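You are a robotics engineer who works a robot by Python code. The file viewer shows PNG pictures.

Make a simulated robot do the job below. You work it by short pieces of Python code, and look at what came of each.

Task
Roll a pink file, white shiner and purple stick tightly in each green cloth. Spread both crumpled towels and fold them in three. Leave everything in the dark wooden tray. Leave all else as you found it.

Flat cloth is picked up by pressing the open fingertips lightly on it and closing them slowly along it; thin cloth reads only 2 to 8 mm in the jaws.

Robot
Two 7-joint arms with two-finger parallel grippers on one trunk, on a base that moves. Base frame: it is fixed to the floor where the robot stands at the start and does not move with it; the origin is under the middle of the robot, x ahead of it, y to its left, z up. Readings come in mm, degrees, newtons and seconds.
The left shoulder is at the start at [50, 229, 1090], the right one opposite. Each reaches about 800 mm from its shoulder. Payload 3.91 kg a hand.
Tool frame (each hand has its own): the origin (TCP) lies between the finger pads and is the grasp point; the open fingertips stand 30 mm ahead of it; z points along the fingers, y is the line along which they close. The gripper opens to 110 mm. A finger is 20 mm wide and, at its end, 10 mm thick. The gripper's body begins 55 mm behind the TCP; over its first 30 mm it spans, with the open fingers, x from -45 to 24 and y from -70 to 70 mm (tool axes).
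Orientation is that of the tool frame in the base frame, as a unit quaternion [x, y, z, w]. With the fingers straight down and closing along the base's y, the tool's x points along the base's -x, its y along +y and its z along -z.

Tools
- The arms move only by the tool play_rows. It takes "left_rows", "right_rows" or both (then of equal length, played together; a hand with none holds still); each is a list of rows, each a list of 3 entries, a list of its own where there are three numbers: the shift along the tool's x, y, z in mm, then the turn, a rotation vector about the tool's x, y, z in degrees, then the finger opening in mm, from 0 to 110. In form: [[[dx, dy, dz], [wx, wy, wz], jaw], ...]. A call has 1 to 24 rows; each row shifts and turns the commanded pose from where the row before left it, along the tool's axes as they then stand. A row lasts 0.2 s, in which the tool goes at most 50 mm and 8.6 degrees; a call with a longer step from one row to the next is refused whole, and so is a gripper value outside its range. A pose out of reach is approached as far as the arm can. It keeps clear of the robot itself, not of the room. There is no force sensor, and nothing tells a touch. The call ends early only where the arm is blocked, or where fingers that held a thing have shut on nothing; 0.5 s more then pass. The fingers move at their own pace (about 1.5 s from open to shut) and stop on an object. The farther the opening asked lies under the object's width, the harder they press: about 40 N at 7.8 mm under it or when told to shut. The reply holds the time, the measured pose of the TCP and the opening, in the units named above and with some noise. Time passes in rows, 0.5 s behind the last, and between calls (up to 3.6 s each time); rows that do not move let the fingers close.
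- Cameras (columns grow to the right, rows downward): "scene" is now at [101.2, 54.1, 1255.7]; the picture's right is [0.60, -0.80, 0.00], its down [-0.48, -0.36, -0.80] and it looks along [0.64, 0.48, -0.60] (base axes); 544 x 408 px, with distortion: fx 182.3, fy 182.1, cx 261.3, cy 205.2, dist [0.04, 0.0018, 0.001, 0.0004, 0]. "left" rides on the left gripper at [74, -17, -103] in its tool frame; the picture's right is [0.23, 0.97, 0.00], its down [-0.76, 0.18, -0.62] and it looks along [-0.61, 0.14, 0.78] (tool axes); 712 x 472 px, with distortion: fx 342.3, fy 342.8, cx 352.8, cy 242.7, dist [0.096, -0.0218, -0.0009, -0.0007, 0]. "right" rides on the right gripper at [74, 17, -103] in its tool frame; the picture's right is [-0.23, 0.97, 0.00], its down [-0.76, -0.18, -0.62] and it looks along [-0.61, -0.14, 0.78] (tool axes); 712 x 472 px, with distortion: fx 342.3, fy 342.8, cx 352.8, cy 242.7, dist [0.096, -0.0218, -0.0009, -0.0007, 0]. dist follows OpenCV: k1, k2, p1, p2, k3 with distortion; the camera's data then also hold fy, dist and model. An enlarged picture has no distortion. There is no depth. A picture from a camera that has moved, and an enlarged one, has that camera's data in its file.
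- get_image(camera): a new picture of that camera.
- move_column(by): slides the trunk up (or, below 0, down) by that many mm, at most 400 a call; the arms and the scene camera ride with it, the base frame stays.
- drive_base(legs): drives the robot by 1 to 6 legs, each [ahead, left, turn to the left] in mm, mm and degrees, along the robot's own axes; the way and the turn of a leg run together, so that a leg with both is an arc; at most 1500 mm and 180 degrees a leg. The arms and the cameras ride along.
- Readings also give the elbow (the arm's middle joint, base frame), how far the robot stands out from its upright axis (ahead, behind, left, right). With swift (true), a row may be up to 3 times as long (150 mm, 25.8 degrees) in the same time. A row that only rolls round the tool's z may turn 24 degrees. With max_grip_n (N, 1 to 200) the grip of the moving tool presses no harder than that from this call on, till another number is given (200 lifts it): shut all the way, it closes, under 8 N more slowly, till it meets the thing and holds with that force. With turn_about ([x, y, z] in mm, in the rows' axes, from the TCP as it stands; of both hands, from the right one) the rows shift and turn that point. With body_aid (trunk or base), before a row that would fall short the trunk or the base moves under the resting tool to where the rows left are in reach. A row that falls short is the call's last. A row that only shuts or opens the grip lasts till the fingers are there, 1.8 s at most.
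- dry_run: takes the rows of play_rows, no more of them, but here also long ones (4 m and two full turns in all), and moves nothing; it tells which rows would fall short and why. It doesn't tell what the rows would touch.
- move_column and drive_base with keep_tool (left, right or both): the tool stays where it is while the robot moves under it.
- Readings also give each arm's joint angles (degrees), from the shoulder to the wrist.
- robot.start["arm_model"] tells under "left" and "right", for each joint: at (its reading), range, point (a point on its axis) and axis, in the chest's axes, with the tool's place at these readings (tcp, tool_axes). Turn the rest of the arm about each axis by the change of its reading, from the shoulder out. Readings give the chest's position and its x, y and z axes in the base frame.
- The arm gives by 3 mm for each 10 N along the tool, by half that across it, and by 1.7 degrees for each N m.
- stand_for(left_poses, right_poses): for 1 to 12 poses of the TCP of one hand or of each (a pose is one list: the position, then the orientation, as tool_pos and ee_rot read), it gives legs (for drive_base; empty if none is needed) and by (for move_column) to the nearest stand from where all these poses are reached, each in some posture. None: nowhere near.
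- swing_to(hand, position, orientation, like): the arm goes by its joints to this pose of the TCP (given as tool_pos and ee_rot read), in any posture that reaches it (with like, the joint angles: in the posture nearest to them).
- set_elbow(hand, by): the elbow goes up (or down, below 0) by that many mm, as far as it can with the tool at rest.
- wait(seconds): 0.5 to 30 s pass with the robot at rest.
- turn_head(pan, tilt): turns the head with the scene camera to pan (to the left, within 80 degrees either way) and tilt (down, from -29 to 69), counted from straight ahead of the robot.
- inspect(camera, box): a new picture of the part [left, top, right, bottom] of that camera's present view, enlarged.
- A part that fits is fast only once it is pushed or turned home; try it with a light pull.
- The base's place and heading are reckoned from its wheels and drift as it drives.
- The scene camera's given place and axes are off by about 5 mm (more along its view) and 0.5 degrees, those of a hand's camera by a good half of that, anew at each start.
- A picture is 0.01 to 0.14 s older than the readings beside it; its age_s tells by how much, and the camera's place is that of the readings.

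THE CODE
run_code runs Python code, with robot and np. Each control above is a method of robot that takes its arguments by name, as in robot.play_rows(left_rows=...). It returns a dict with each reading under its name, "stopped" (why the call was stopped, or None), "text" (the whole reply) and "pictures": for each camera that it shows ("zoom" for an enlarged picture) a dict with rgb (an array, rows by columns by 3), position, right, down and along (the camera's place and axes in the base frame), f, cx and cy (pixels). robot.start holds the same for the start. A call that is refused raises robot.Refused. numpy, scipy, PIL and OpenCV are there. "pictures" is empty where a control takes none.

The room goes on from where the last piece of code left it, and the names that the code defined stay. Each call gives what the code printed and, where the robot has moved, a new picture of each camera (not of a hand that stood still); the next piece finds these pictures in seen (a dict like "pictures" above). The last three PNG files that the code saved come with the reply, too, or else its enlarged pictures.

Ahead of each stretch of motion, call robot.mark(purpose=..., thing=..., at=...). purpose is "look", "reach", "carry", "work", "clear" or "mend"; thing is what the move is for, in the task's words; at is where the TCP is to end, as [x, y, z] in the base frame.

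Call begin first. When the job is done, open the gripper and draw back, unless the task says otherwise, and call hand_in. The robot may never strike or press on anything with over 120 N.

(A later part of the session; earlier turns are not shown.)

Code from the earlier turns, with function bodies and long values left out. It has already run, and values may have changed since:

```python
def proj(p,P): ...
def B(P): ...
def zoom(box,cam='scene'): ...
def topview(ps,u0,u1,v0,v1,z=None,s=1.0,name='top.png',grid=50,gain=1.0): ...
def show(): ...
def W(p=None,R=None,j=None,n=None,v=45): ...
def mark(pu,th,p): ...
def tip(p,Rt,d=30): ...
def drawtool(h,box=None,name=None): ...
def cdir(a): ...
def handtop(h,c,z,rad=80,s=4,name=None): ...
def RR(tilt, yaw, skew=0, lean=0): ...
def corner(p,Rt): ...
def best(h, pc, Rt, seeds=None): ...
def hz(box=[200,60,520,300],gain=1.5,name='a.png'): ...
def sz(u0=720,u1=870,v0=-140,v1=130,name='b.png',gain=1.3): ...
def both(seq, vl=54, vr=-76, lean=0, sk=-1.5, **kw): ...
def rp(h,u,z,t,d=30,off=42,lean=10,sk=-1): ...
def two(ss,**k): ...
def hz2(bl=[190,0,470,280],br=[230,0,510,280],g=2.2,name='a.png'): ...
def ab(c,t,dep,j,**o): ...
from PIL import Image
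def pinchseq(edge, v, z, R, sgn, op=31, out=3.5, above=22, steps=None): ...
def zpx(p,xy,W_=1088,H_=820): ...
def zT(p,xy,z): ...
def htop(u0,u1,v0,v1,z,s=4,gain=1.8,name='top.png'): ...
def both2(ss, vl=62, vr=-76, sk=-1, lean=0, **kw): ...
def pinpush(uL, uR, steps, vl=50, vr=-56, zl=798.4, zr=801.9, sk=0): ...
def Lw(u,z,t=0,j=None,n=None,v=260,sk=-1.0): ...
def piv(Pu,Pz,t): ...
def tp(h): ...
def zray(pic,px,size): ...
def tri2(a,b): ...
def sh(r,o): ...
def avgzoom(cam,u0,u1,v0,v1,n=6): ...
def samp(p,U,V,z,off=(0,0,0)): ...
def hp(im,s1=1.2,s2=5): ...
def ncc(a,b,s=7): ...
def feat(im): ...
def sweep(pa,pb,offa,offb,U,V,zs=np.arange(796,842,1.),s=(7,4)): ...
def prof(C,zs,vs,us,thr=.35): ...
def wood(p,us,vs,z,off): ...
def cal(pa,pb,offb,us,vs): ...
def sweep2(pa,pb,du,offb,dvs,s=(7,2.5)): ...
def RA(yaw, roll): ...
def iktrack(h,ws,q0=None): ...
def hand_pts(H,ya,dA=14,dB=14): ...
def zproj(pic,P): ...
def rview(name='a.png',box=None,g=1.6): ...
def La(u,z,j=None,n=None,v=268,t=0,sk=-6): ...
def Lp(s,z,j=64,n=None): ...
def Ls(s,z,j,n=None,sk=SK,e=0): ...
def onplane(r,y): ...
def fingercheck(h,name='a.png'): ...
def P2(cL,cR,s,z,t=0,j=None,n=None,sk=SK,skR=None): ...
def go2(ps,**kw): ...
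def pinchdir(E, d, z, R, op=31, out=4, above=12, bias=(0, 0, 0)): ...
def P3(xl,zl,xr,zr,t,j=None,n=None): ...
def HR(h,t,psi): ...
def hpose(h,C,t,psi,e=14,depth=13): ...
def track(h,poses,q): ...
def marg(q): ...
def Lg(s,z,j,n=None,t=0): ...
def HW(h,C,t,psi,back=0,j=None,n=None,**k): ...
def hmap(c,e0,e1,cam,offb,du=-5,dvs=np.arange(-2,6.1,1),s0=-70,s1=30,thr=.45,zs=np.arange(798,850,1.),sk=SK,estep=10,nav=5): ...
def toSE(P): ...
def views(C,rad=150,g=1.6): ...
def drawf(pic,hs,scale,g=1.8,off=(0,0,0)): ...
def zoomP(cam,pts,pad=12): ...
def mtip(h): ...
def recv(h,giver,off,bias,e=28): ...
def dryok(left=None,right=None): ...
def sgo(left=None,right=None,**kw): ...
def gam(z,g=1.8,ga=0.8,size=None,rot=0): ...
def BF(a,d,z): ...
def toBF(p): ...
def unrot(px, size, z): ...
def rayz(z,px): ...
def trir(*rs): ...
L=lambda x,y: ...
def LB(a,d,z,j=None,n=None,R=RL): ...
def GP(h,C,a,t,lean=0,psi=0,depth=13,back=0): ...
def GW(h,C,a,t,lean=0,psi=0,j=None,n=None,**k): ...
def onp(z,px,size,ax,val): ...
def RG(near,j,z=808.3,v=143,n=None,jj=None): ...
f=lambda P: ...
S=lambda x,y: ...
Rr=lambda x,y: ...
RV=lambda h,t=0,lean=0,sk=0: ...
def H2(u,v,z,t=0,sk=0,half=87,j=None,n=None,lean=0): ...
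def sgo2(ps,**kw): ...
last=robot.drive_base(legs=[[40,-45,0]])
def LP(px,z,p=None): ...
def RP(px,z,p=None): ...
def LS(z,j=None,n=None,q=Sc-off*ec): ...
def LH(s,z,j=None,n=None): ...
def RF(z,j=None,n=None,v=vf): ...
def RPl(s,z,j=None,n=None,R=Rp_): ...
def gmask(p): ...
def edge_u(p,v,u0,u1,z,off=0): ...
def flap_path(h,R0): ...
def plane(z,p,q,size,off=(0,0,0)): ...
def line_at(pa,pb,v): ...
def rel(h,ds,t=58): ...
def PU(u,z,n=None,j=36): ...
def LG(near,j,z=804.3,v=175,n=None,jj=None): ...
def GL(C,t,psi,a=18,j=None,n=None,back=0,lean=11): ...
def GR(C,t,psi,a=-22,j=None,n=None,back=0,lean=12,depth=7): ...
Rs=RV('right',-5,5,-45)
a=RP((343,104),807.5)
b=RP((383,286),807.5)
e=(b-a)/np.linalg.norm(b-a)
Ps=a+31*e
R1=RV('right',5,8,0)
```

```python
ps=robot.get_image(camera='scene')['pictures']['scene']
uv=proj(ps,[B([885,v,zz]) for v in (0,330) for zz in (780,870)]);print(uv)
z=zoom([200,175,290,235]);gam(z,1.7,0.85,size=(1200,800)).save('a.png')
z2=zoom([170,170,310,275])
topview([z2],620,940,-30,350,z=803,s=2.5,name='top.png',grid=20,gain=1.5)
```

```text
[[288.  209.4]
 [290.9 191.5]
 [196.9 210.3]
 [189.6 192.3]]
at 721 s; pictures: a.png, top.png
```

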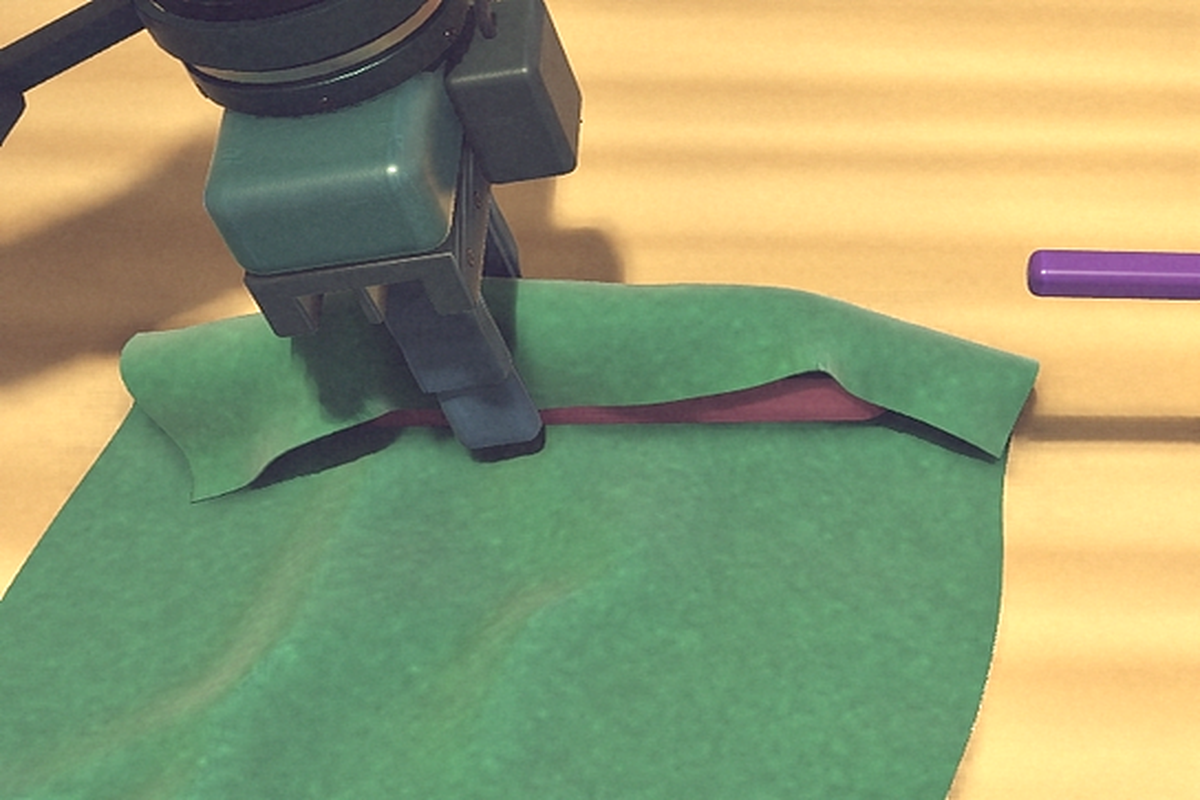

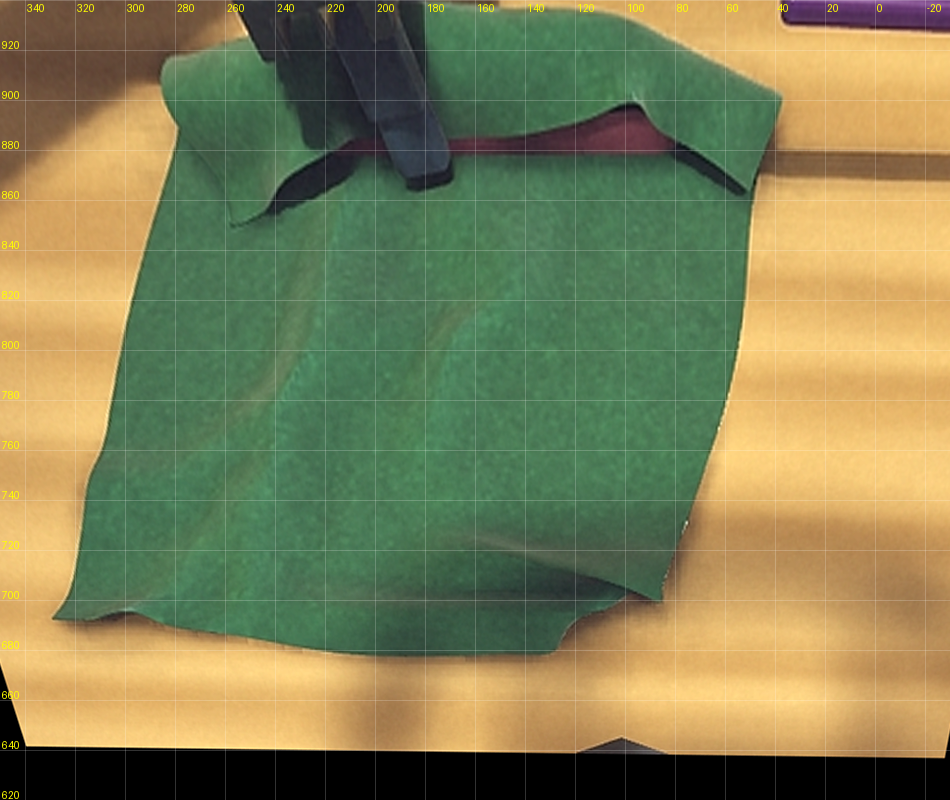

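```python
Rp=RV('right',14,7,0)
Pst=np.array([848,132,0.])
wr=[W(tip([828,40,880],Rp),Rp,n=3),W(tip([Pst[0]-4,Pst[1]-10,835],Rp),Rp,n=3),W(tip([Pst[0],Pst[1],820],Rp),Rp,n=2)]
wl=[GL([888,160,818],0,0,n=3),W(n=5)]
print(dryok(wl,wr+[W(tip([Pst[0],Pst[1],808],Rp),Rp,n=2)]))
mark('carry','purple stick',[Pst[0]-7,Pst[1]-4,849])
r=sgo(left=wl,right=wr)
show()
z=zoom([200,175,290,235]);gam(z,1.7,0.85,size=(1200,800)).save('b.png')
pr=robot.get_image(camera='right')['pictures']['right'];pl=robot.get_image(camera='left')['pictures']['left']
Image.fromarray(np.hstack([np.array(gam(pl,1.9,0.8,size=(708,1068),rot=1)),np.array(gam(pr,1.9,0.8,size=(708,1068),rot=1))])).save('a.png')
```

```text
True
left [888.3 181.8 834.1] ypr [-90.2  10.7   0.3] gap 24.2 err [ 0.3  0.4 -1.1] q [ 77.  23. -90.  71.  87. -73. -42.] elb [ 681.  430. 1068.]
right [840.  127.3 849.1] ypr [ 91.8   7.  -14.2] gap 9.6 err [-0.8 -1.   0.2] q [ 80.  12. -96.  85.  69. -70. -15.] elb [ 691. -175. 1082.]
t 723.3 stopped None chest [ 341.4  104.  1135.6]
at 723 s; pictures: scene, right, left, b.png, a.png
```

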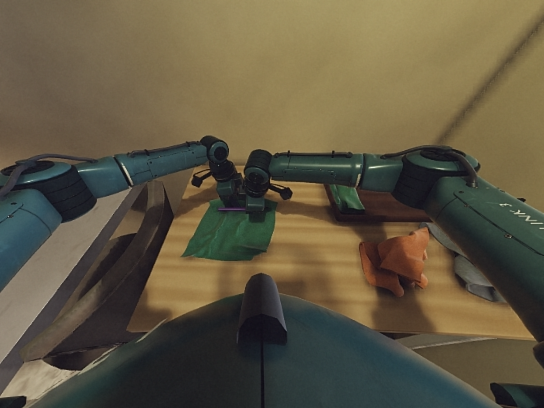

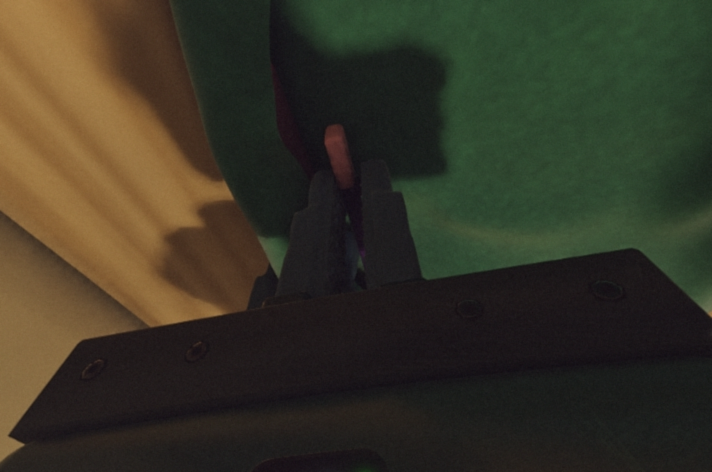

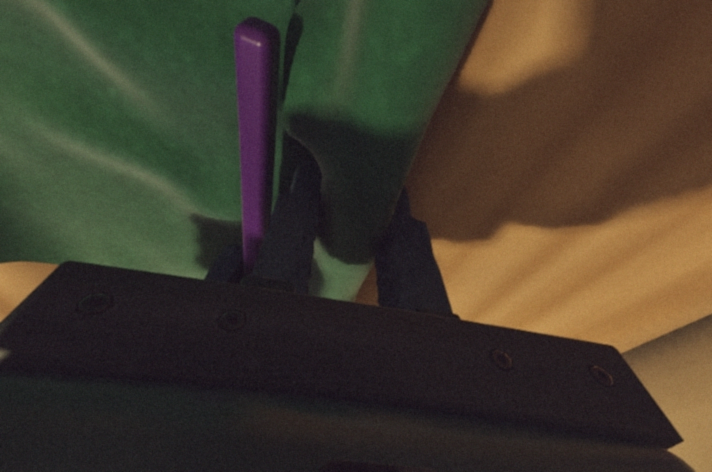

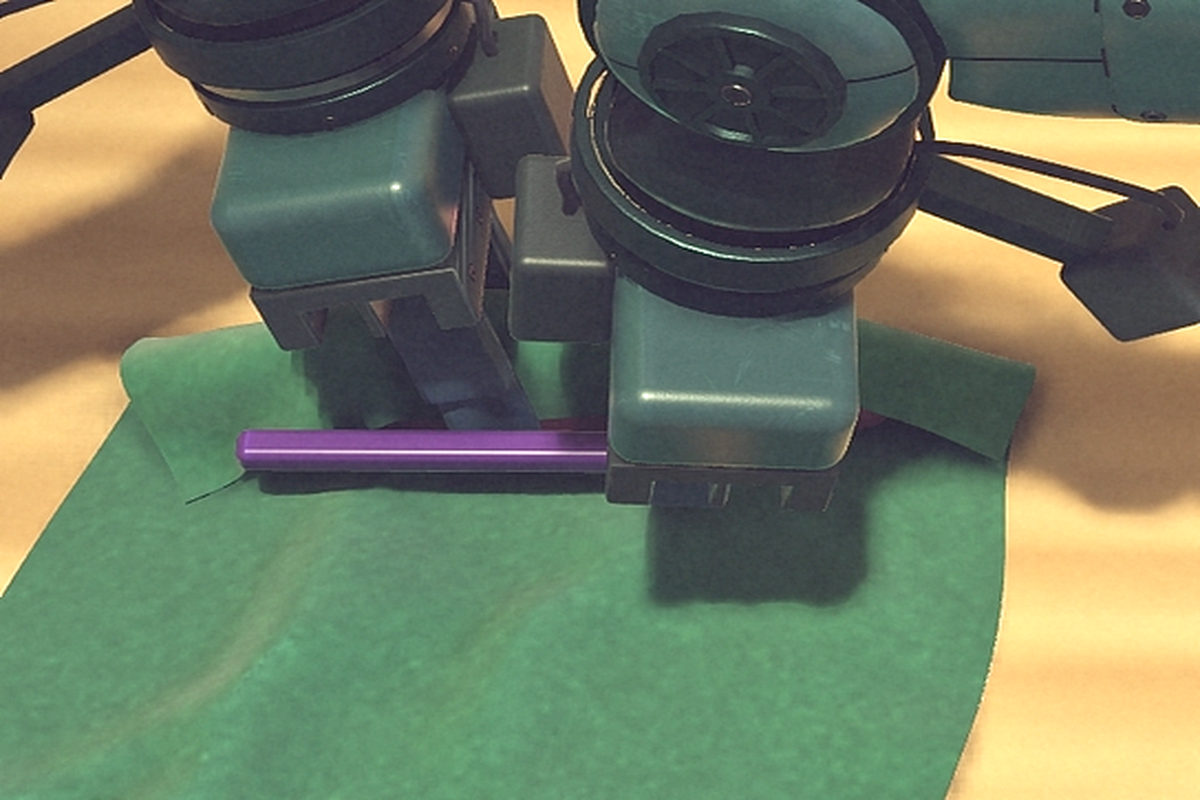

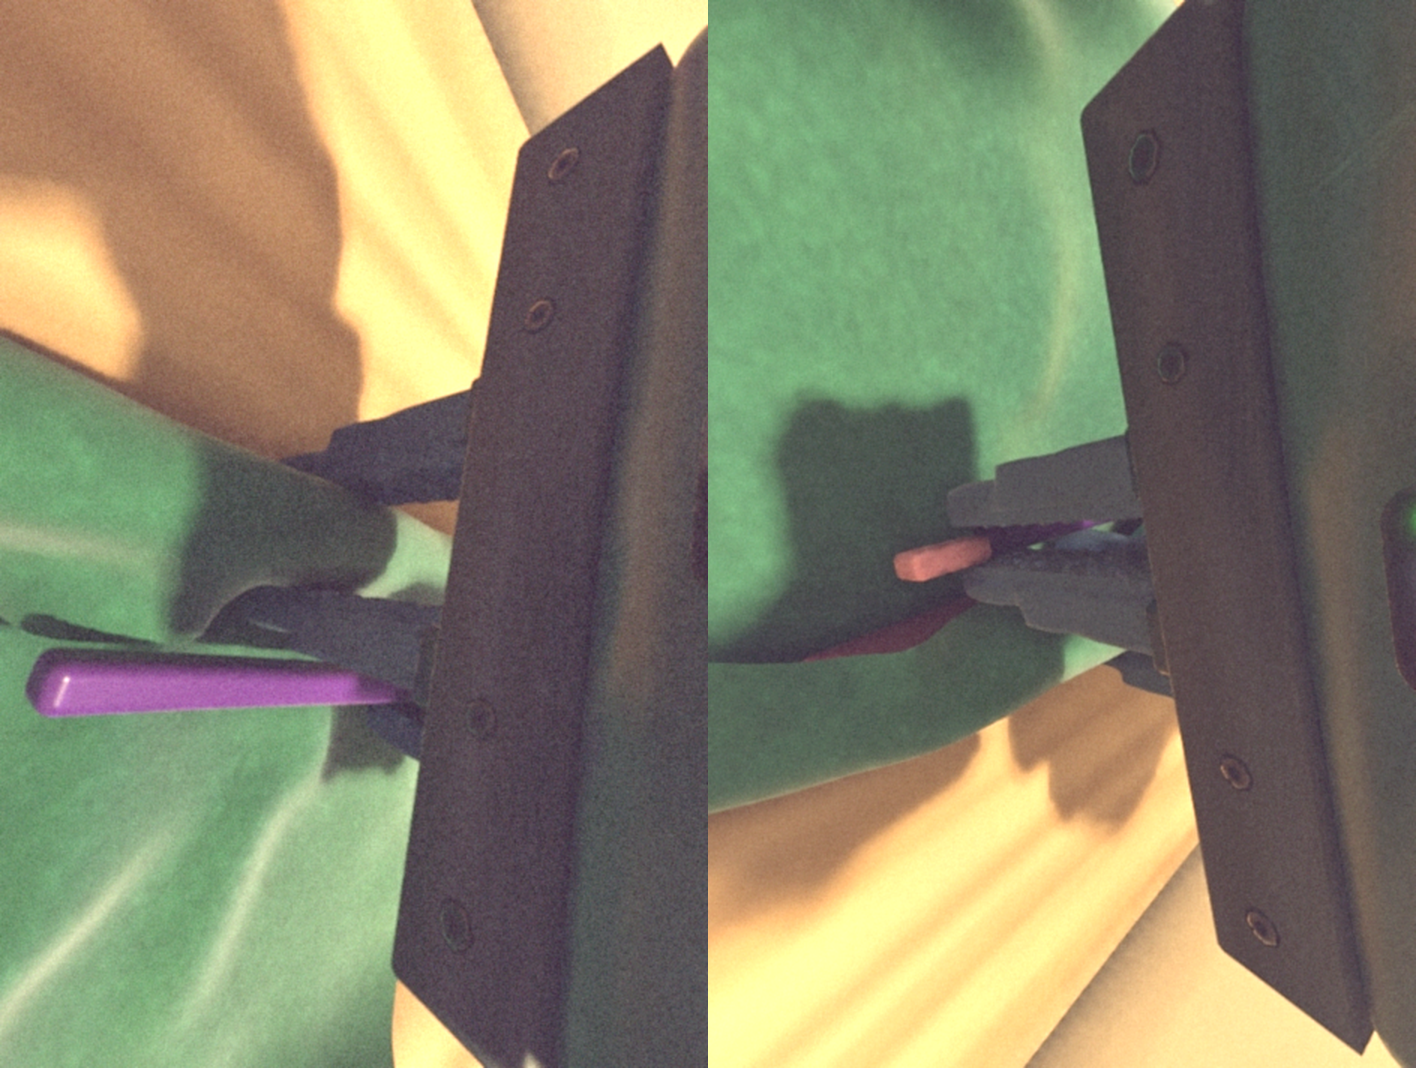

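```python
Pst=np.array([850.5,128,0.])
mark('carry','purple stick',[Pst[0]-7,Pst[1]-4,837])
r=sgo(right=[W(tip([Pst[0],Pst[1],808.3],Rp),Rp,n=2),W(n=1),W(j=17,n=1),W(n=1)])
Rg=RV('right',5,16,0)
wr=[W(tip([Pst[0]-5,Pst[1],826],Rp),Rp,17,n=2),W(tip([858,130,842],RV('right',10,14,0)),RV('right',10,14,0),50,n=3),W(tip([870,133,838],Rg),Rg,60,n=3)]
print(dryok(None,wr+[W(tip([870,133,808],Rg),Rg,60,n=2)]))
mark('reach','green cloth',[868,125,867])
r=sgo(right=wr)
show()
def look2():
    global pl,pr,z
    z=zoom([200,175,290,235]);gam(z,1.7,0.85,size=(1200,800)).save('b.png')
    pr=robot.get_image(camera='right')['pictures']['right'];pl=robot.get_image(camera='left')['pictures']['left']
    Image.fromarray(np.hstack([np.array(gam(pl,1.9,0.8,size=(708,1068),rot=1)),np.array(gam(pr,1.9,0.8,size=(708,1068),rot=1))])).save('a.png')
look2()
```

```text
True
left [888.4 181.8 834. ] ypr [-90.2  10.7   0.3] gap 24.2 err [ 0.4  0.5 -1.2] q [ 77.  23. -90.  71.  87. -73. -42.] elb [ 681.  430. 1068.]
right [867.1 123.5 867. ] ypr [91.5 16.1 -5.3] gap 59.5 err [-0.4 -1.2  0.3] q [ 78.  13. -88.  75.  83. -69. -31.] elb [ 688. -181. 1074.]
t 726.8 stopped None chest [ 341.4  104.1 1135.6]
at 727 s; pictures: scene, right, b.png, a.png
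```

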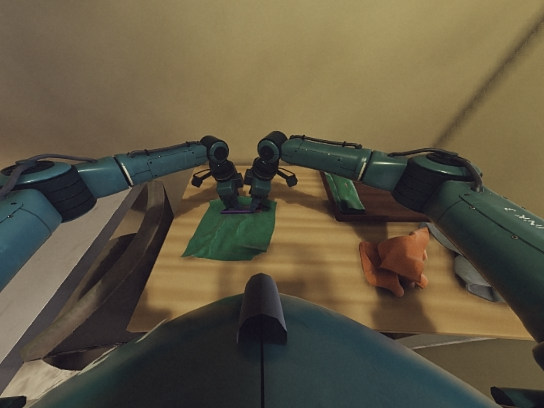

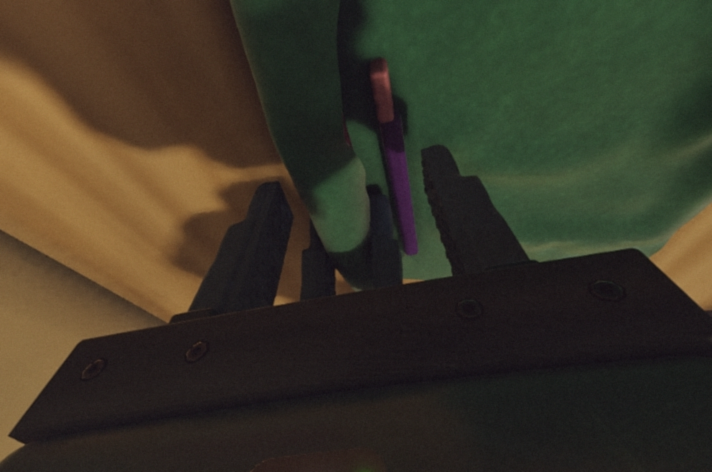

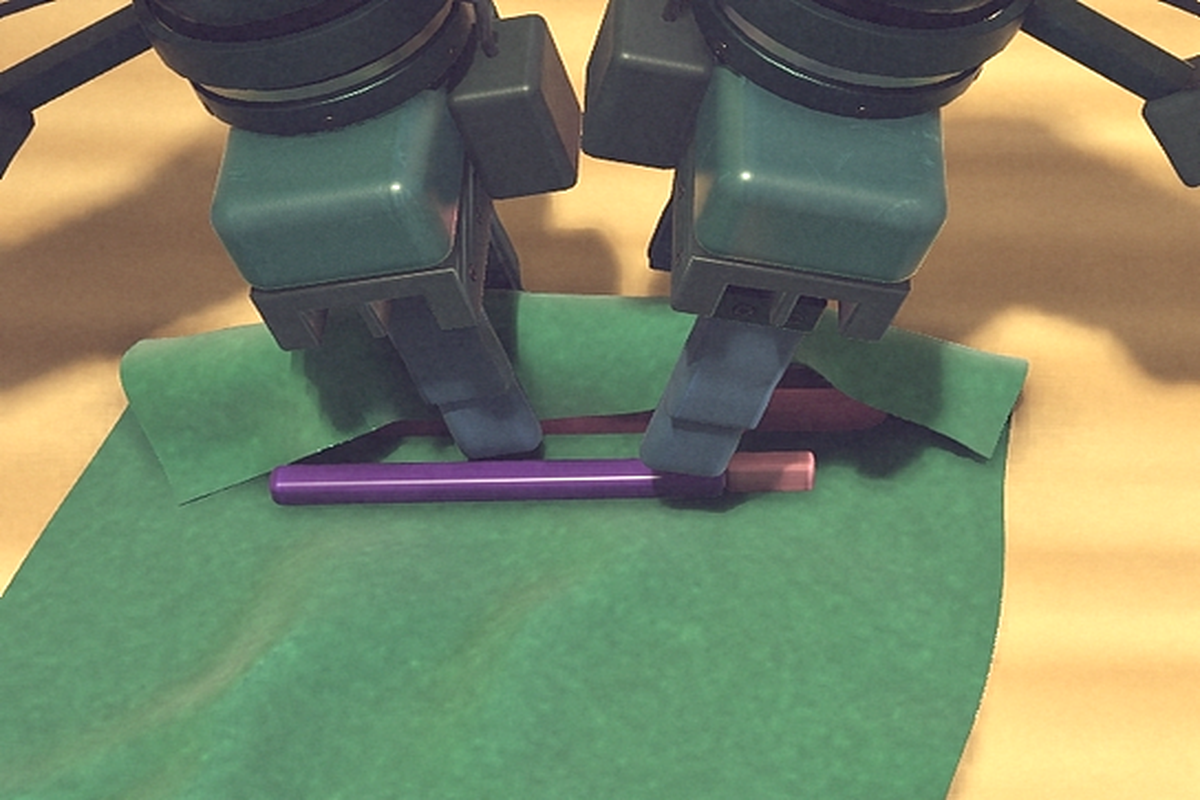

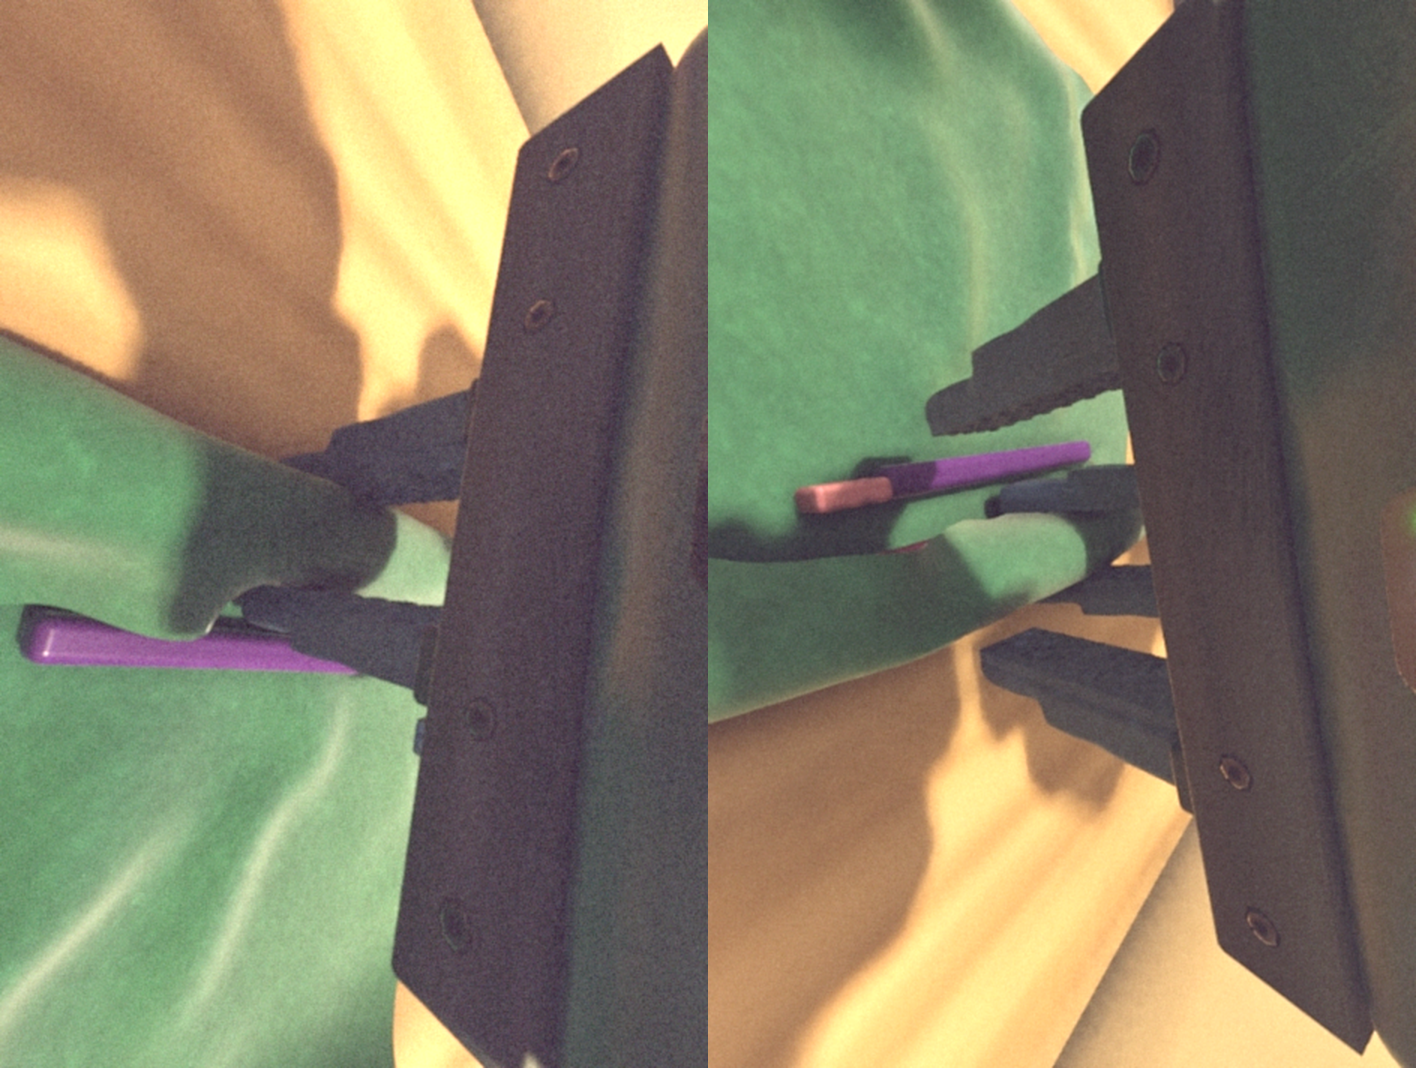

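```python
print(RP((378,62),809.5),RP((410,254),809.5),RP((390,125),809.5))
for zz in (808,815,822): print(zz,RP((285,170),zz),RP((270,125),zz),RP((300,205),zz))
print(mtip('right'),mtip('left'))
zr=zoom([220,40,500,300],'right');gam(zr,2.4,0.75,size=(1120,1040)).save('a.png')
```

```text
[852.6  96.  809.5] [851.8 234.7 809.5] [851.6 124.5 809.5]
808 [909.8 142.2 808. ] [905.9 114.8 808. ] [911.8 170.4 808. ]
815 [906.4 136.1 815. ] [902.7 110.1 815. ] [908.2 162.8 815. ]
822 [902.9 129.9 822. ] [899.4 105.4 822. ] [904.7 155.3 822. ]
[869.6 131.9 838.3] [888.5 176.3 804.5]
at 727 s; pictures: a.png
```

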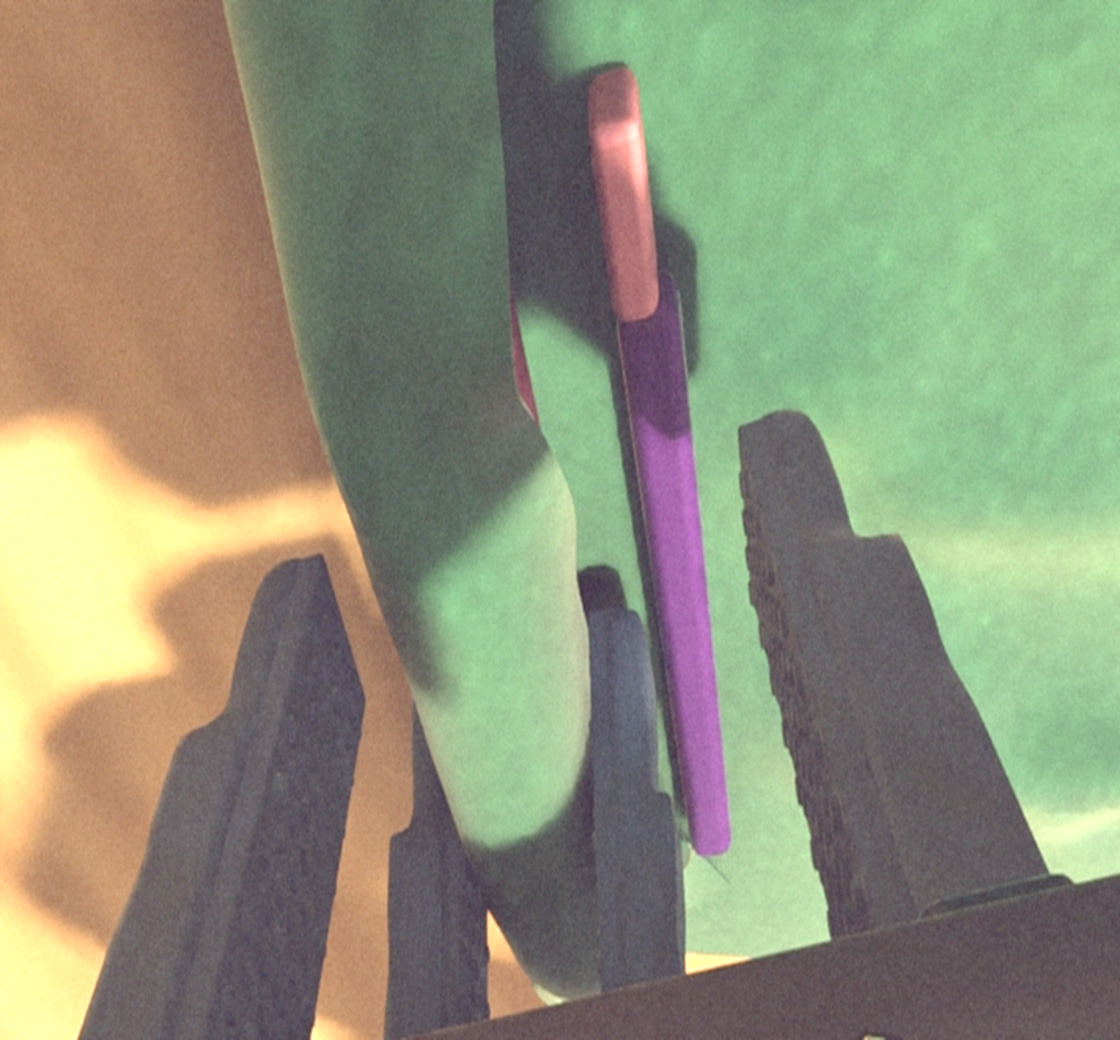

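```python
Rg=RV('right',0,16,0)
mark('reach','green cloth',[873,123,836])
r=sgo(right=[W(tip([873.5,131,820],Rg),Rg,60,n=2),W(tip([873.5,131,807.3],Rg),Rg,60,n=2)],max_grip_n=6)
show();look2()
```

```text
left [888.4 181.8 834. ] ypr [-90.2  10.7   0.3] gap 24.2 err [ 0.4  0.5 -1.2] q [ 77.  23. -90.  71.  87. -73. -42.] elb [ 681.  430. 1068.]
right [873.1 121.5 836.6] ypr [90.  16.2 -0.2] gap 59.5 err [-0.4 -1.2  0.5] q [ 76.  10. -89.  66.  88. -69. -37.] elb [ 688. -165. 1061.]
t 728.0 stopped None chest [ 341.4  104.1 1135.7]
at 728 s; pictures: scene, right, b.png, a.png
```

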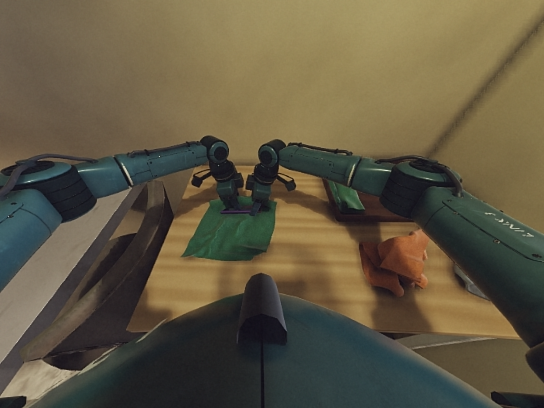

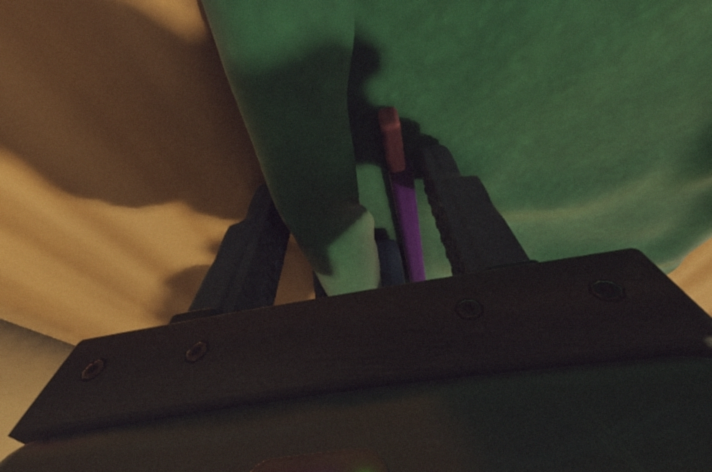

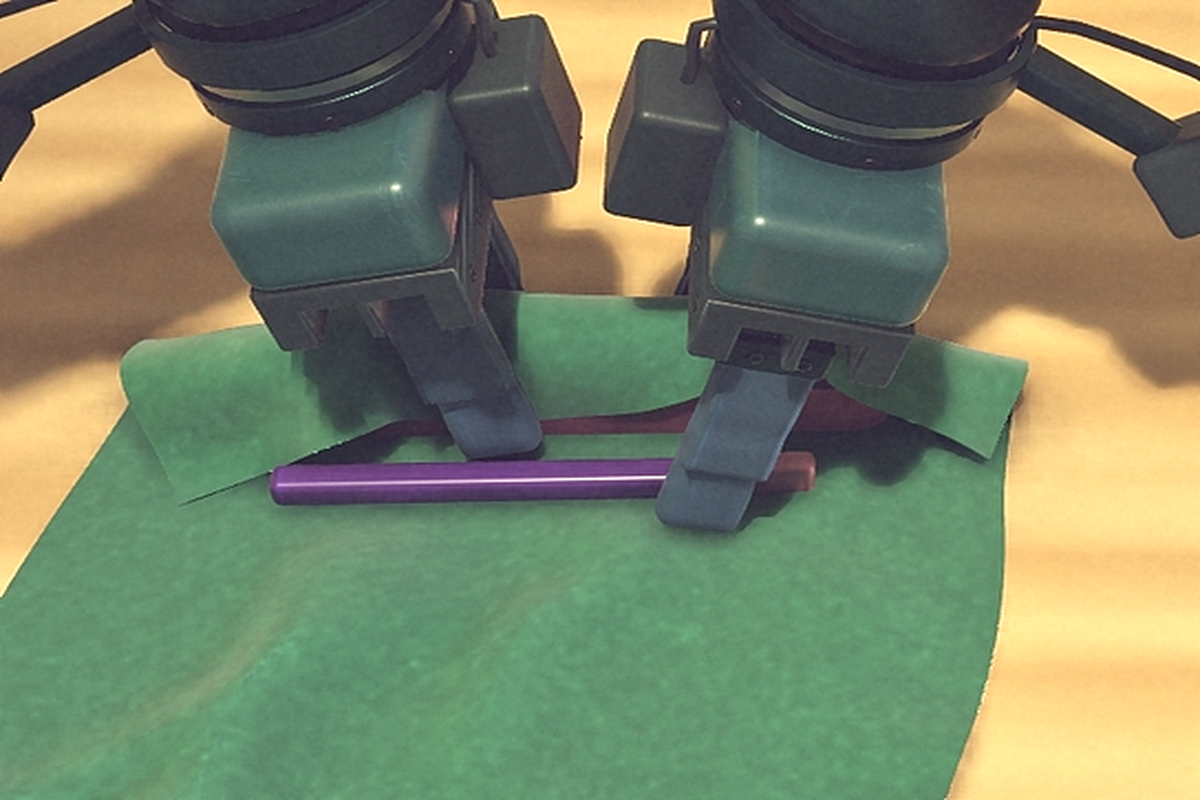

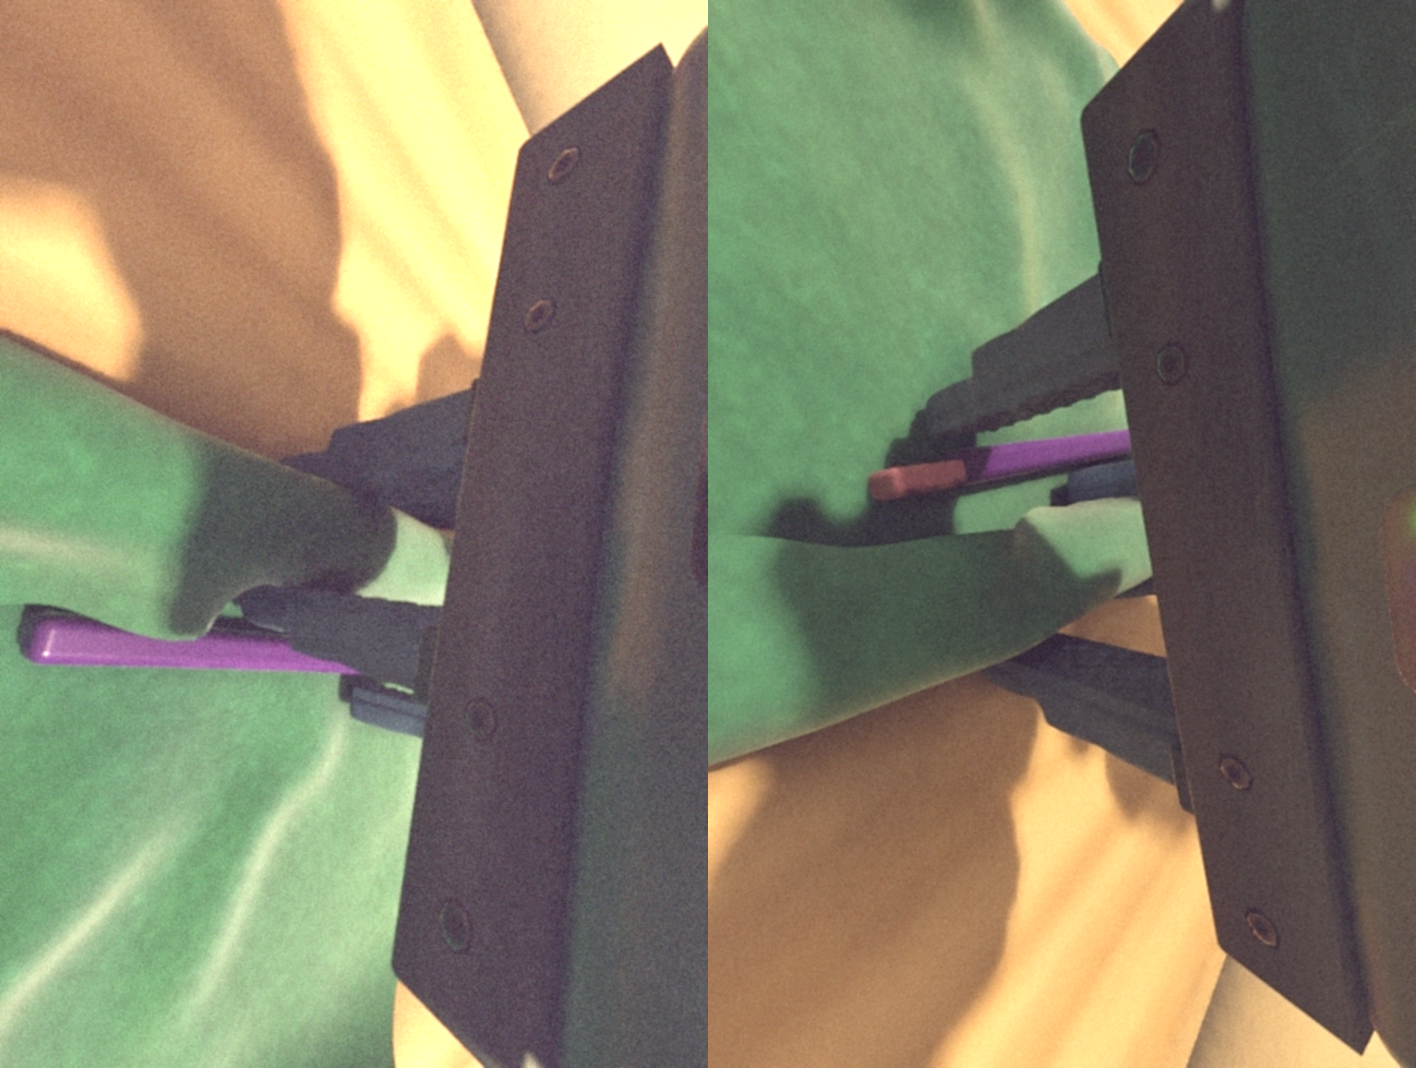

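```python
mark('work','green cloth',[880,127,836])
wl=[GL([888,160,818],0,0,j=29.5,n=1),W(n=2),GL([888,165,829],0,0,j=29.5,n=2),W(n=7)]
wr=[W(tip([873.5,131,807.6],Rg),Rg,56,n=3),W(tip([874,135,807.6],Rg),Rg,53,n=2),W(tip([876,135,807.6],Rg),Rg,47,n=2),W(tip([878.5,135,807.4],Rg),Rg,40,n=2),W(tip([880,135,807.0],Rg),Rg,20,n=1),W(n=2)]
r=sgo(left=wl,right=wr)
show();look2()
```

```text
left [888.8 186.5 844.8] ypr [-90.1  10.6  -0.3] gap 29.1 err [ 0.8  0.2 -1.4] q [ 78.  24. -89.  72.  88. -75. -42.] elb [ 681.  434. 1073.]
right [879.6 125.2 836.9] ypr [90.  16.2 -0.2] gap 34.1 err [-0.4 -1.5  1.1] q [ 76.   9. -89.  63.  88. -70. -38.] elb [ 689. -156. 1061.]
t 732.5 stopped None chest [ 341.4  104.1 1135.7]
at 733 s; pictures: scene, right, left, b.png, a.png
```

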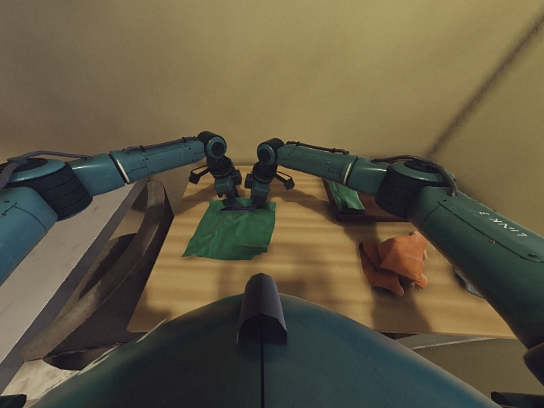

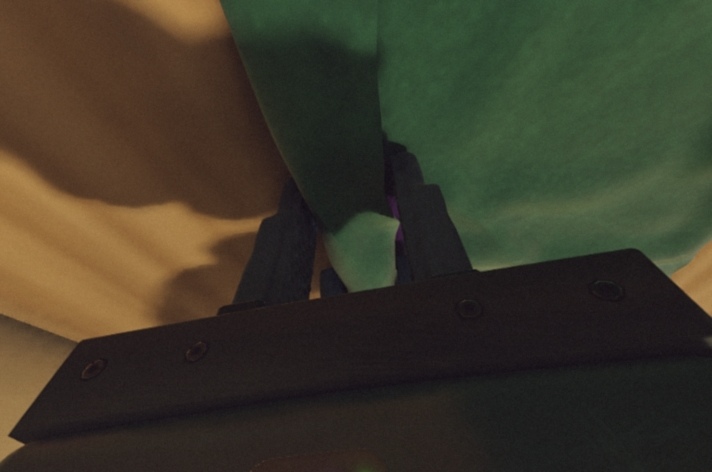

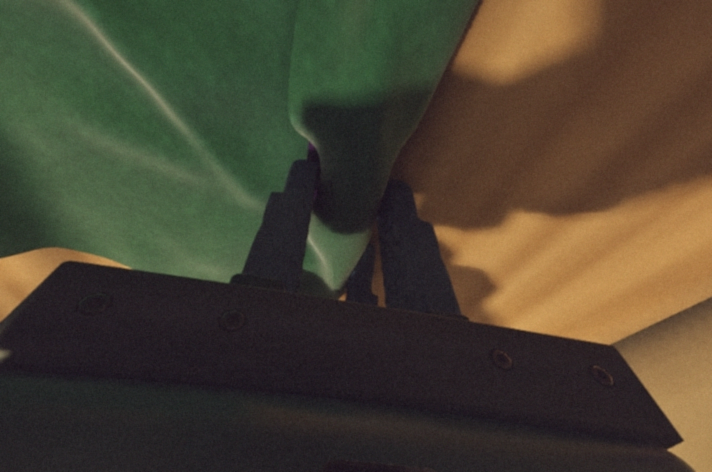

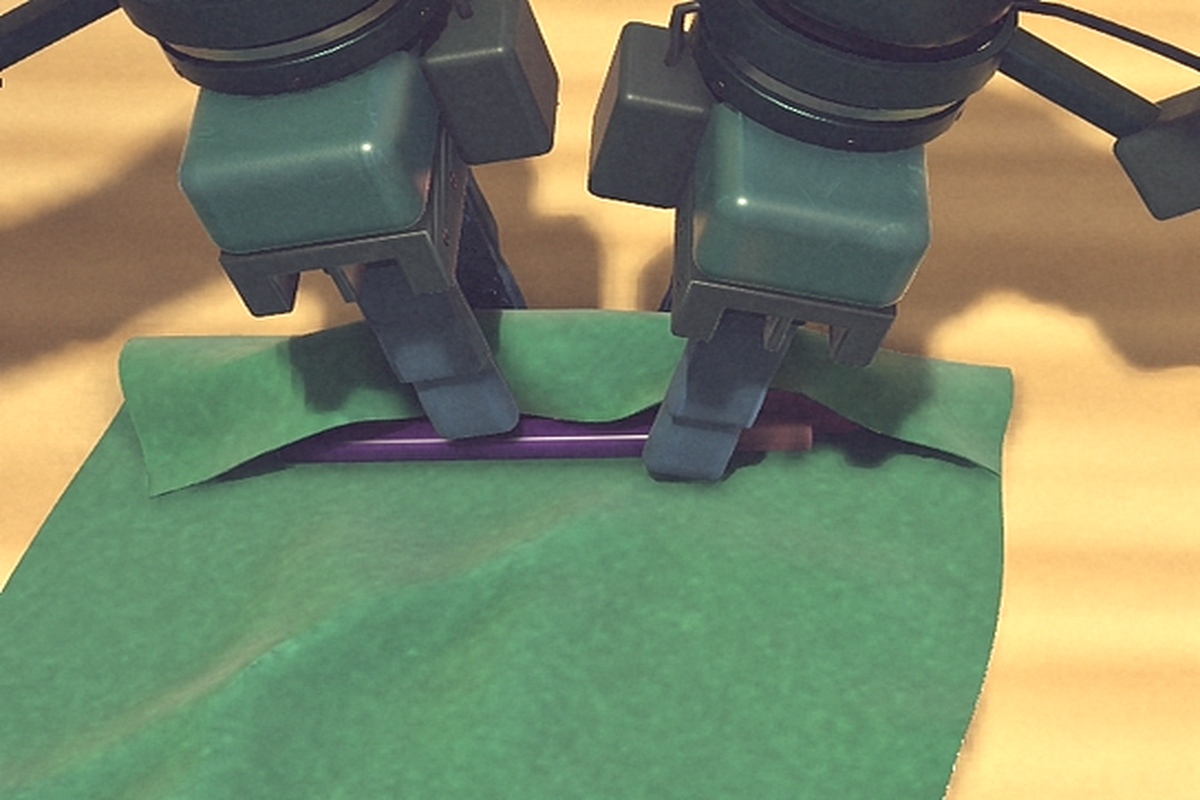

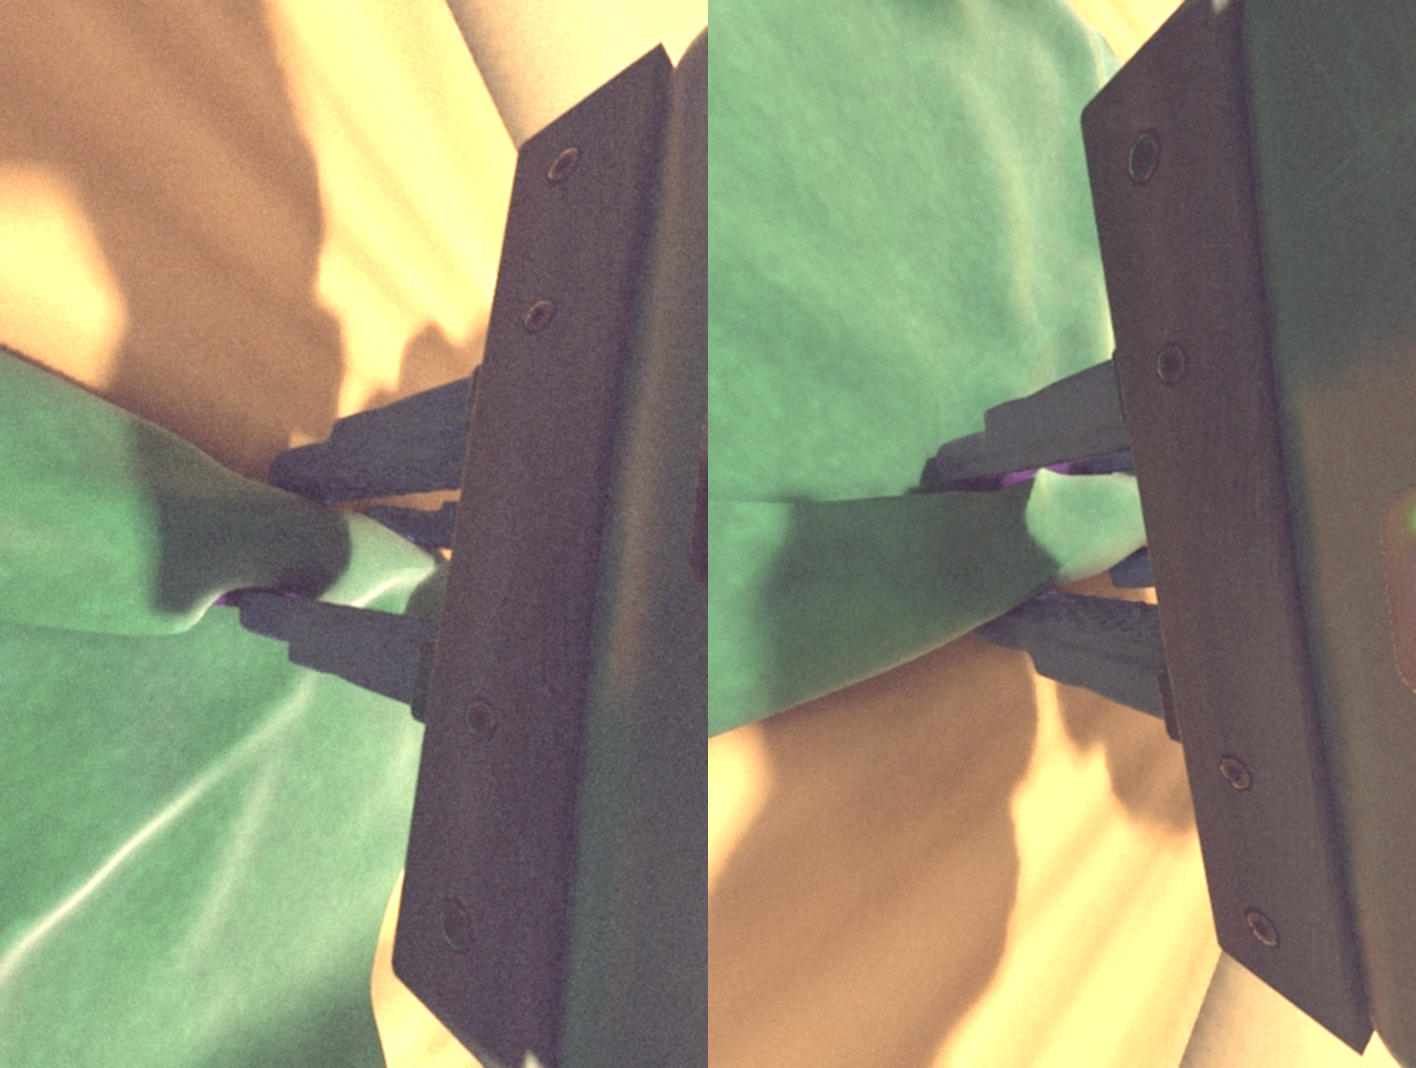

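```python
zs=zoom([225,192,270,222]);gam(zs,1.8,0.85,size=(1200,800)).save('b.png')
zr=zoom([280,120,460,300],'right');gam(zr,2.4,0.75,size=(900,900)).save('a.png')
zl=zoom([240,60,440,300],'left');gam(zl,2.4,0.75,size=(800,960)).save('c.png')
```

```text
at 733 s; pictures: b.png, a.png, c.png
```

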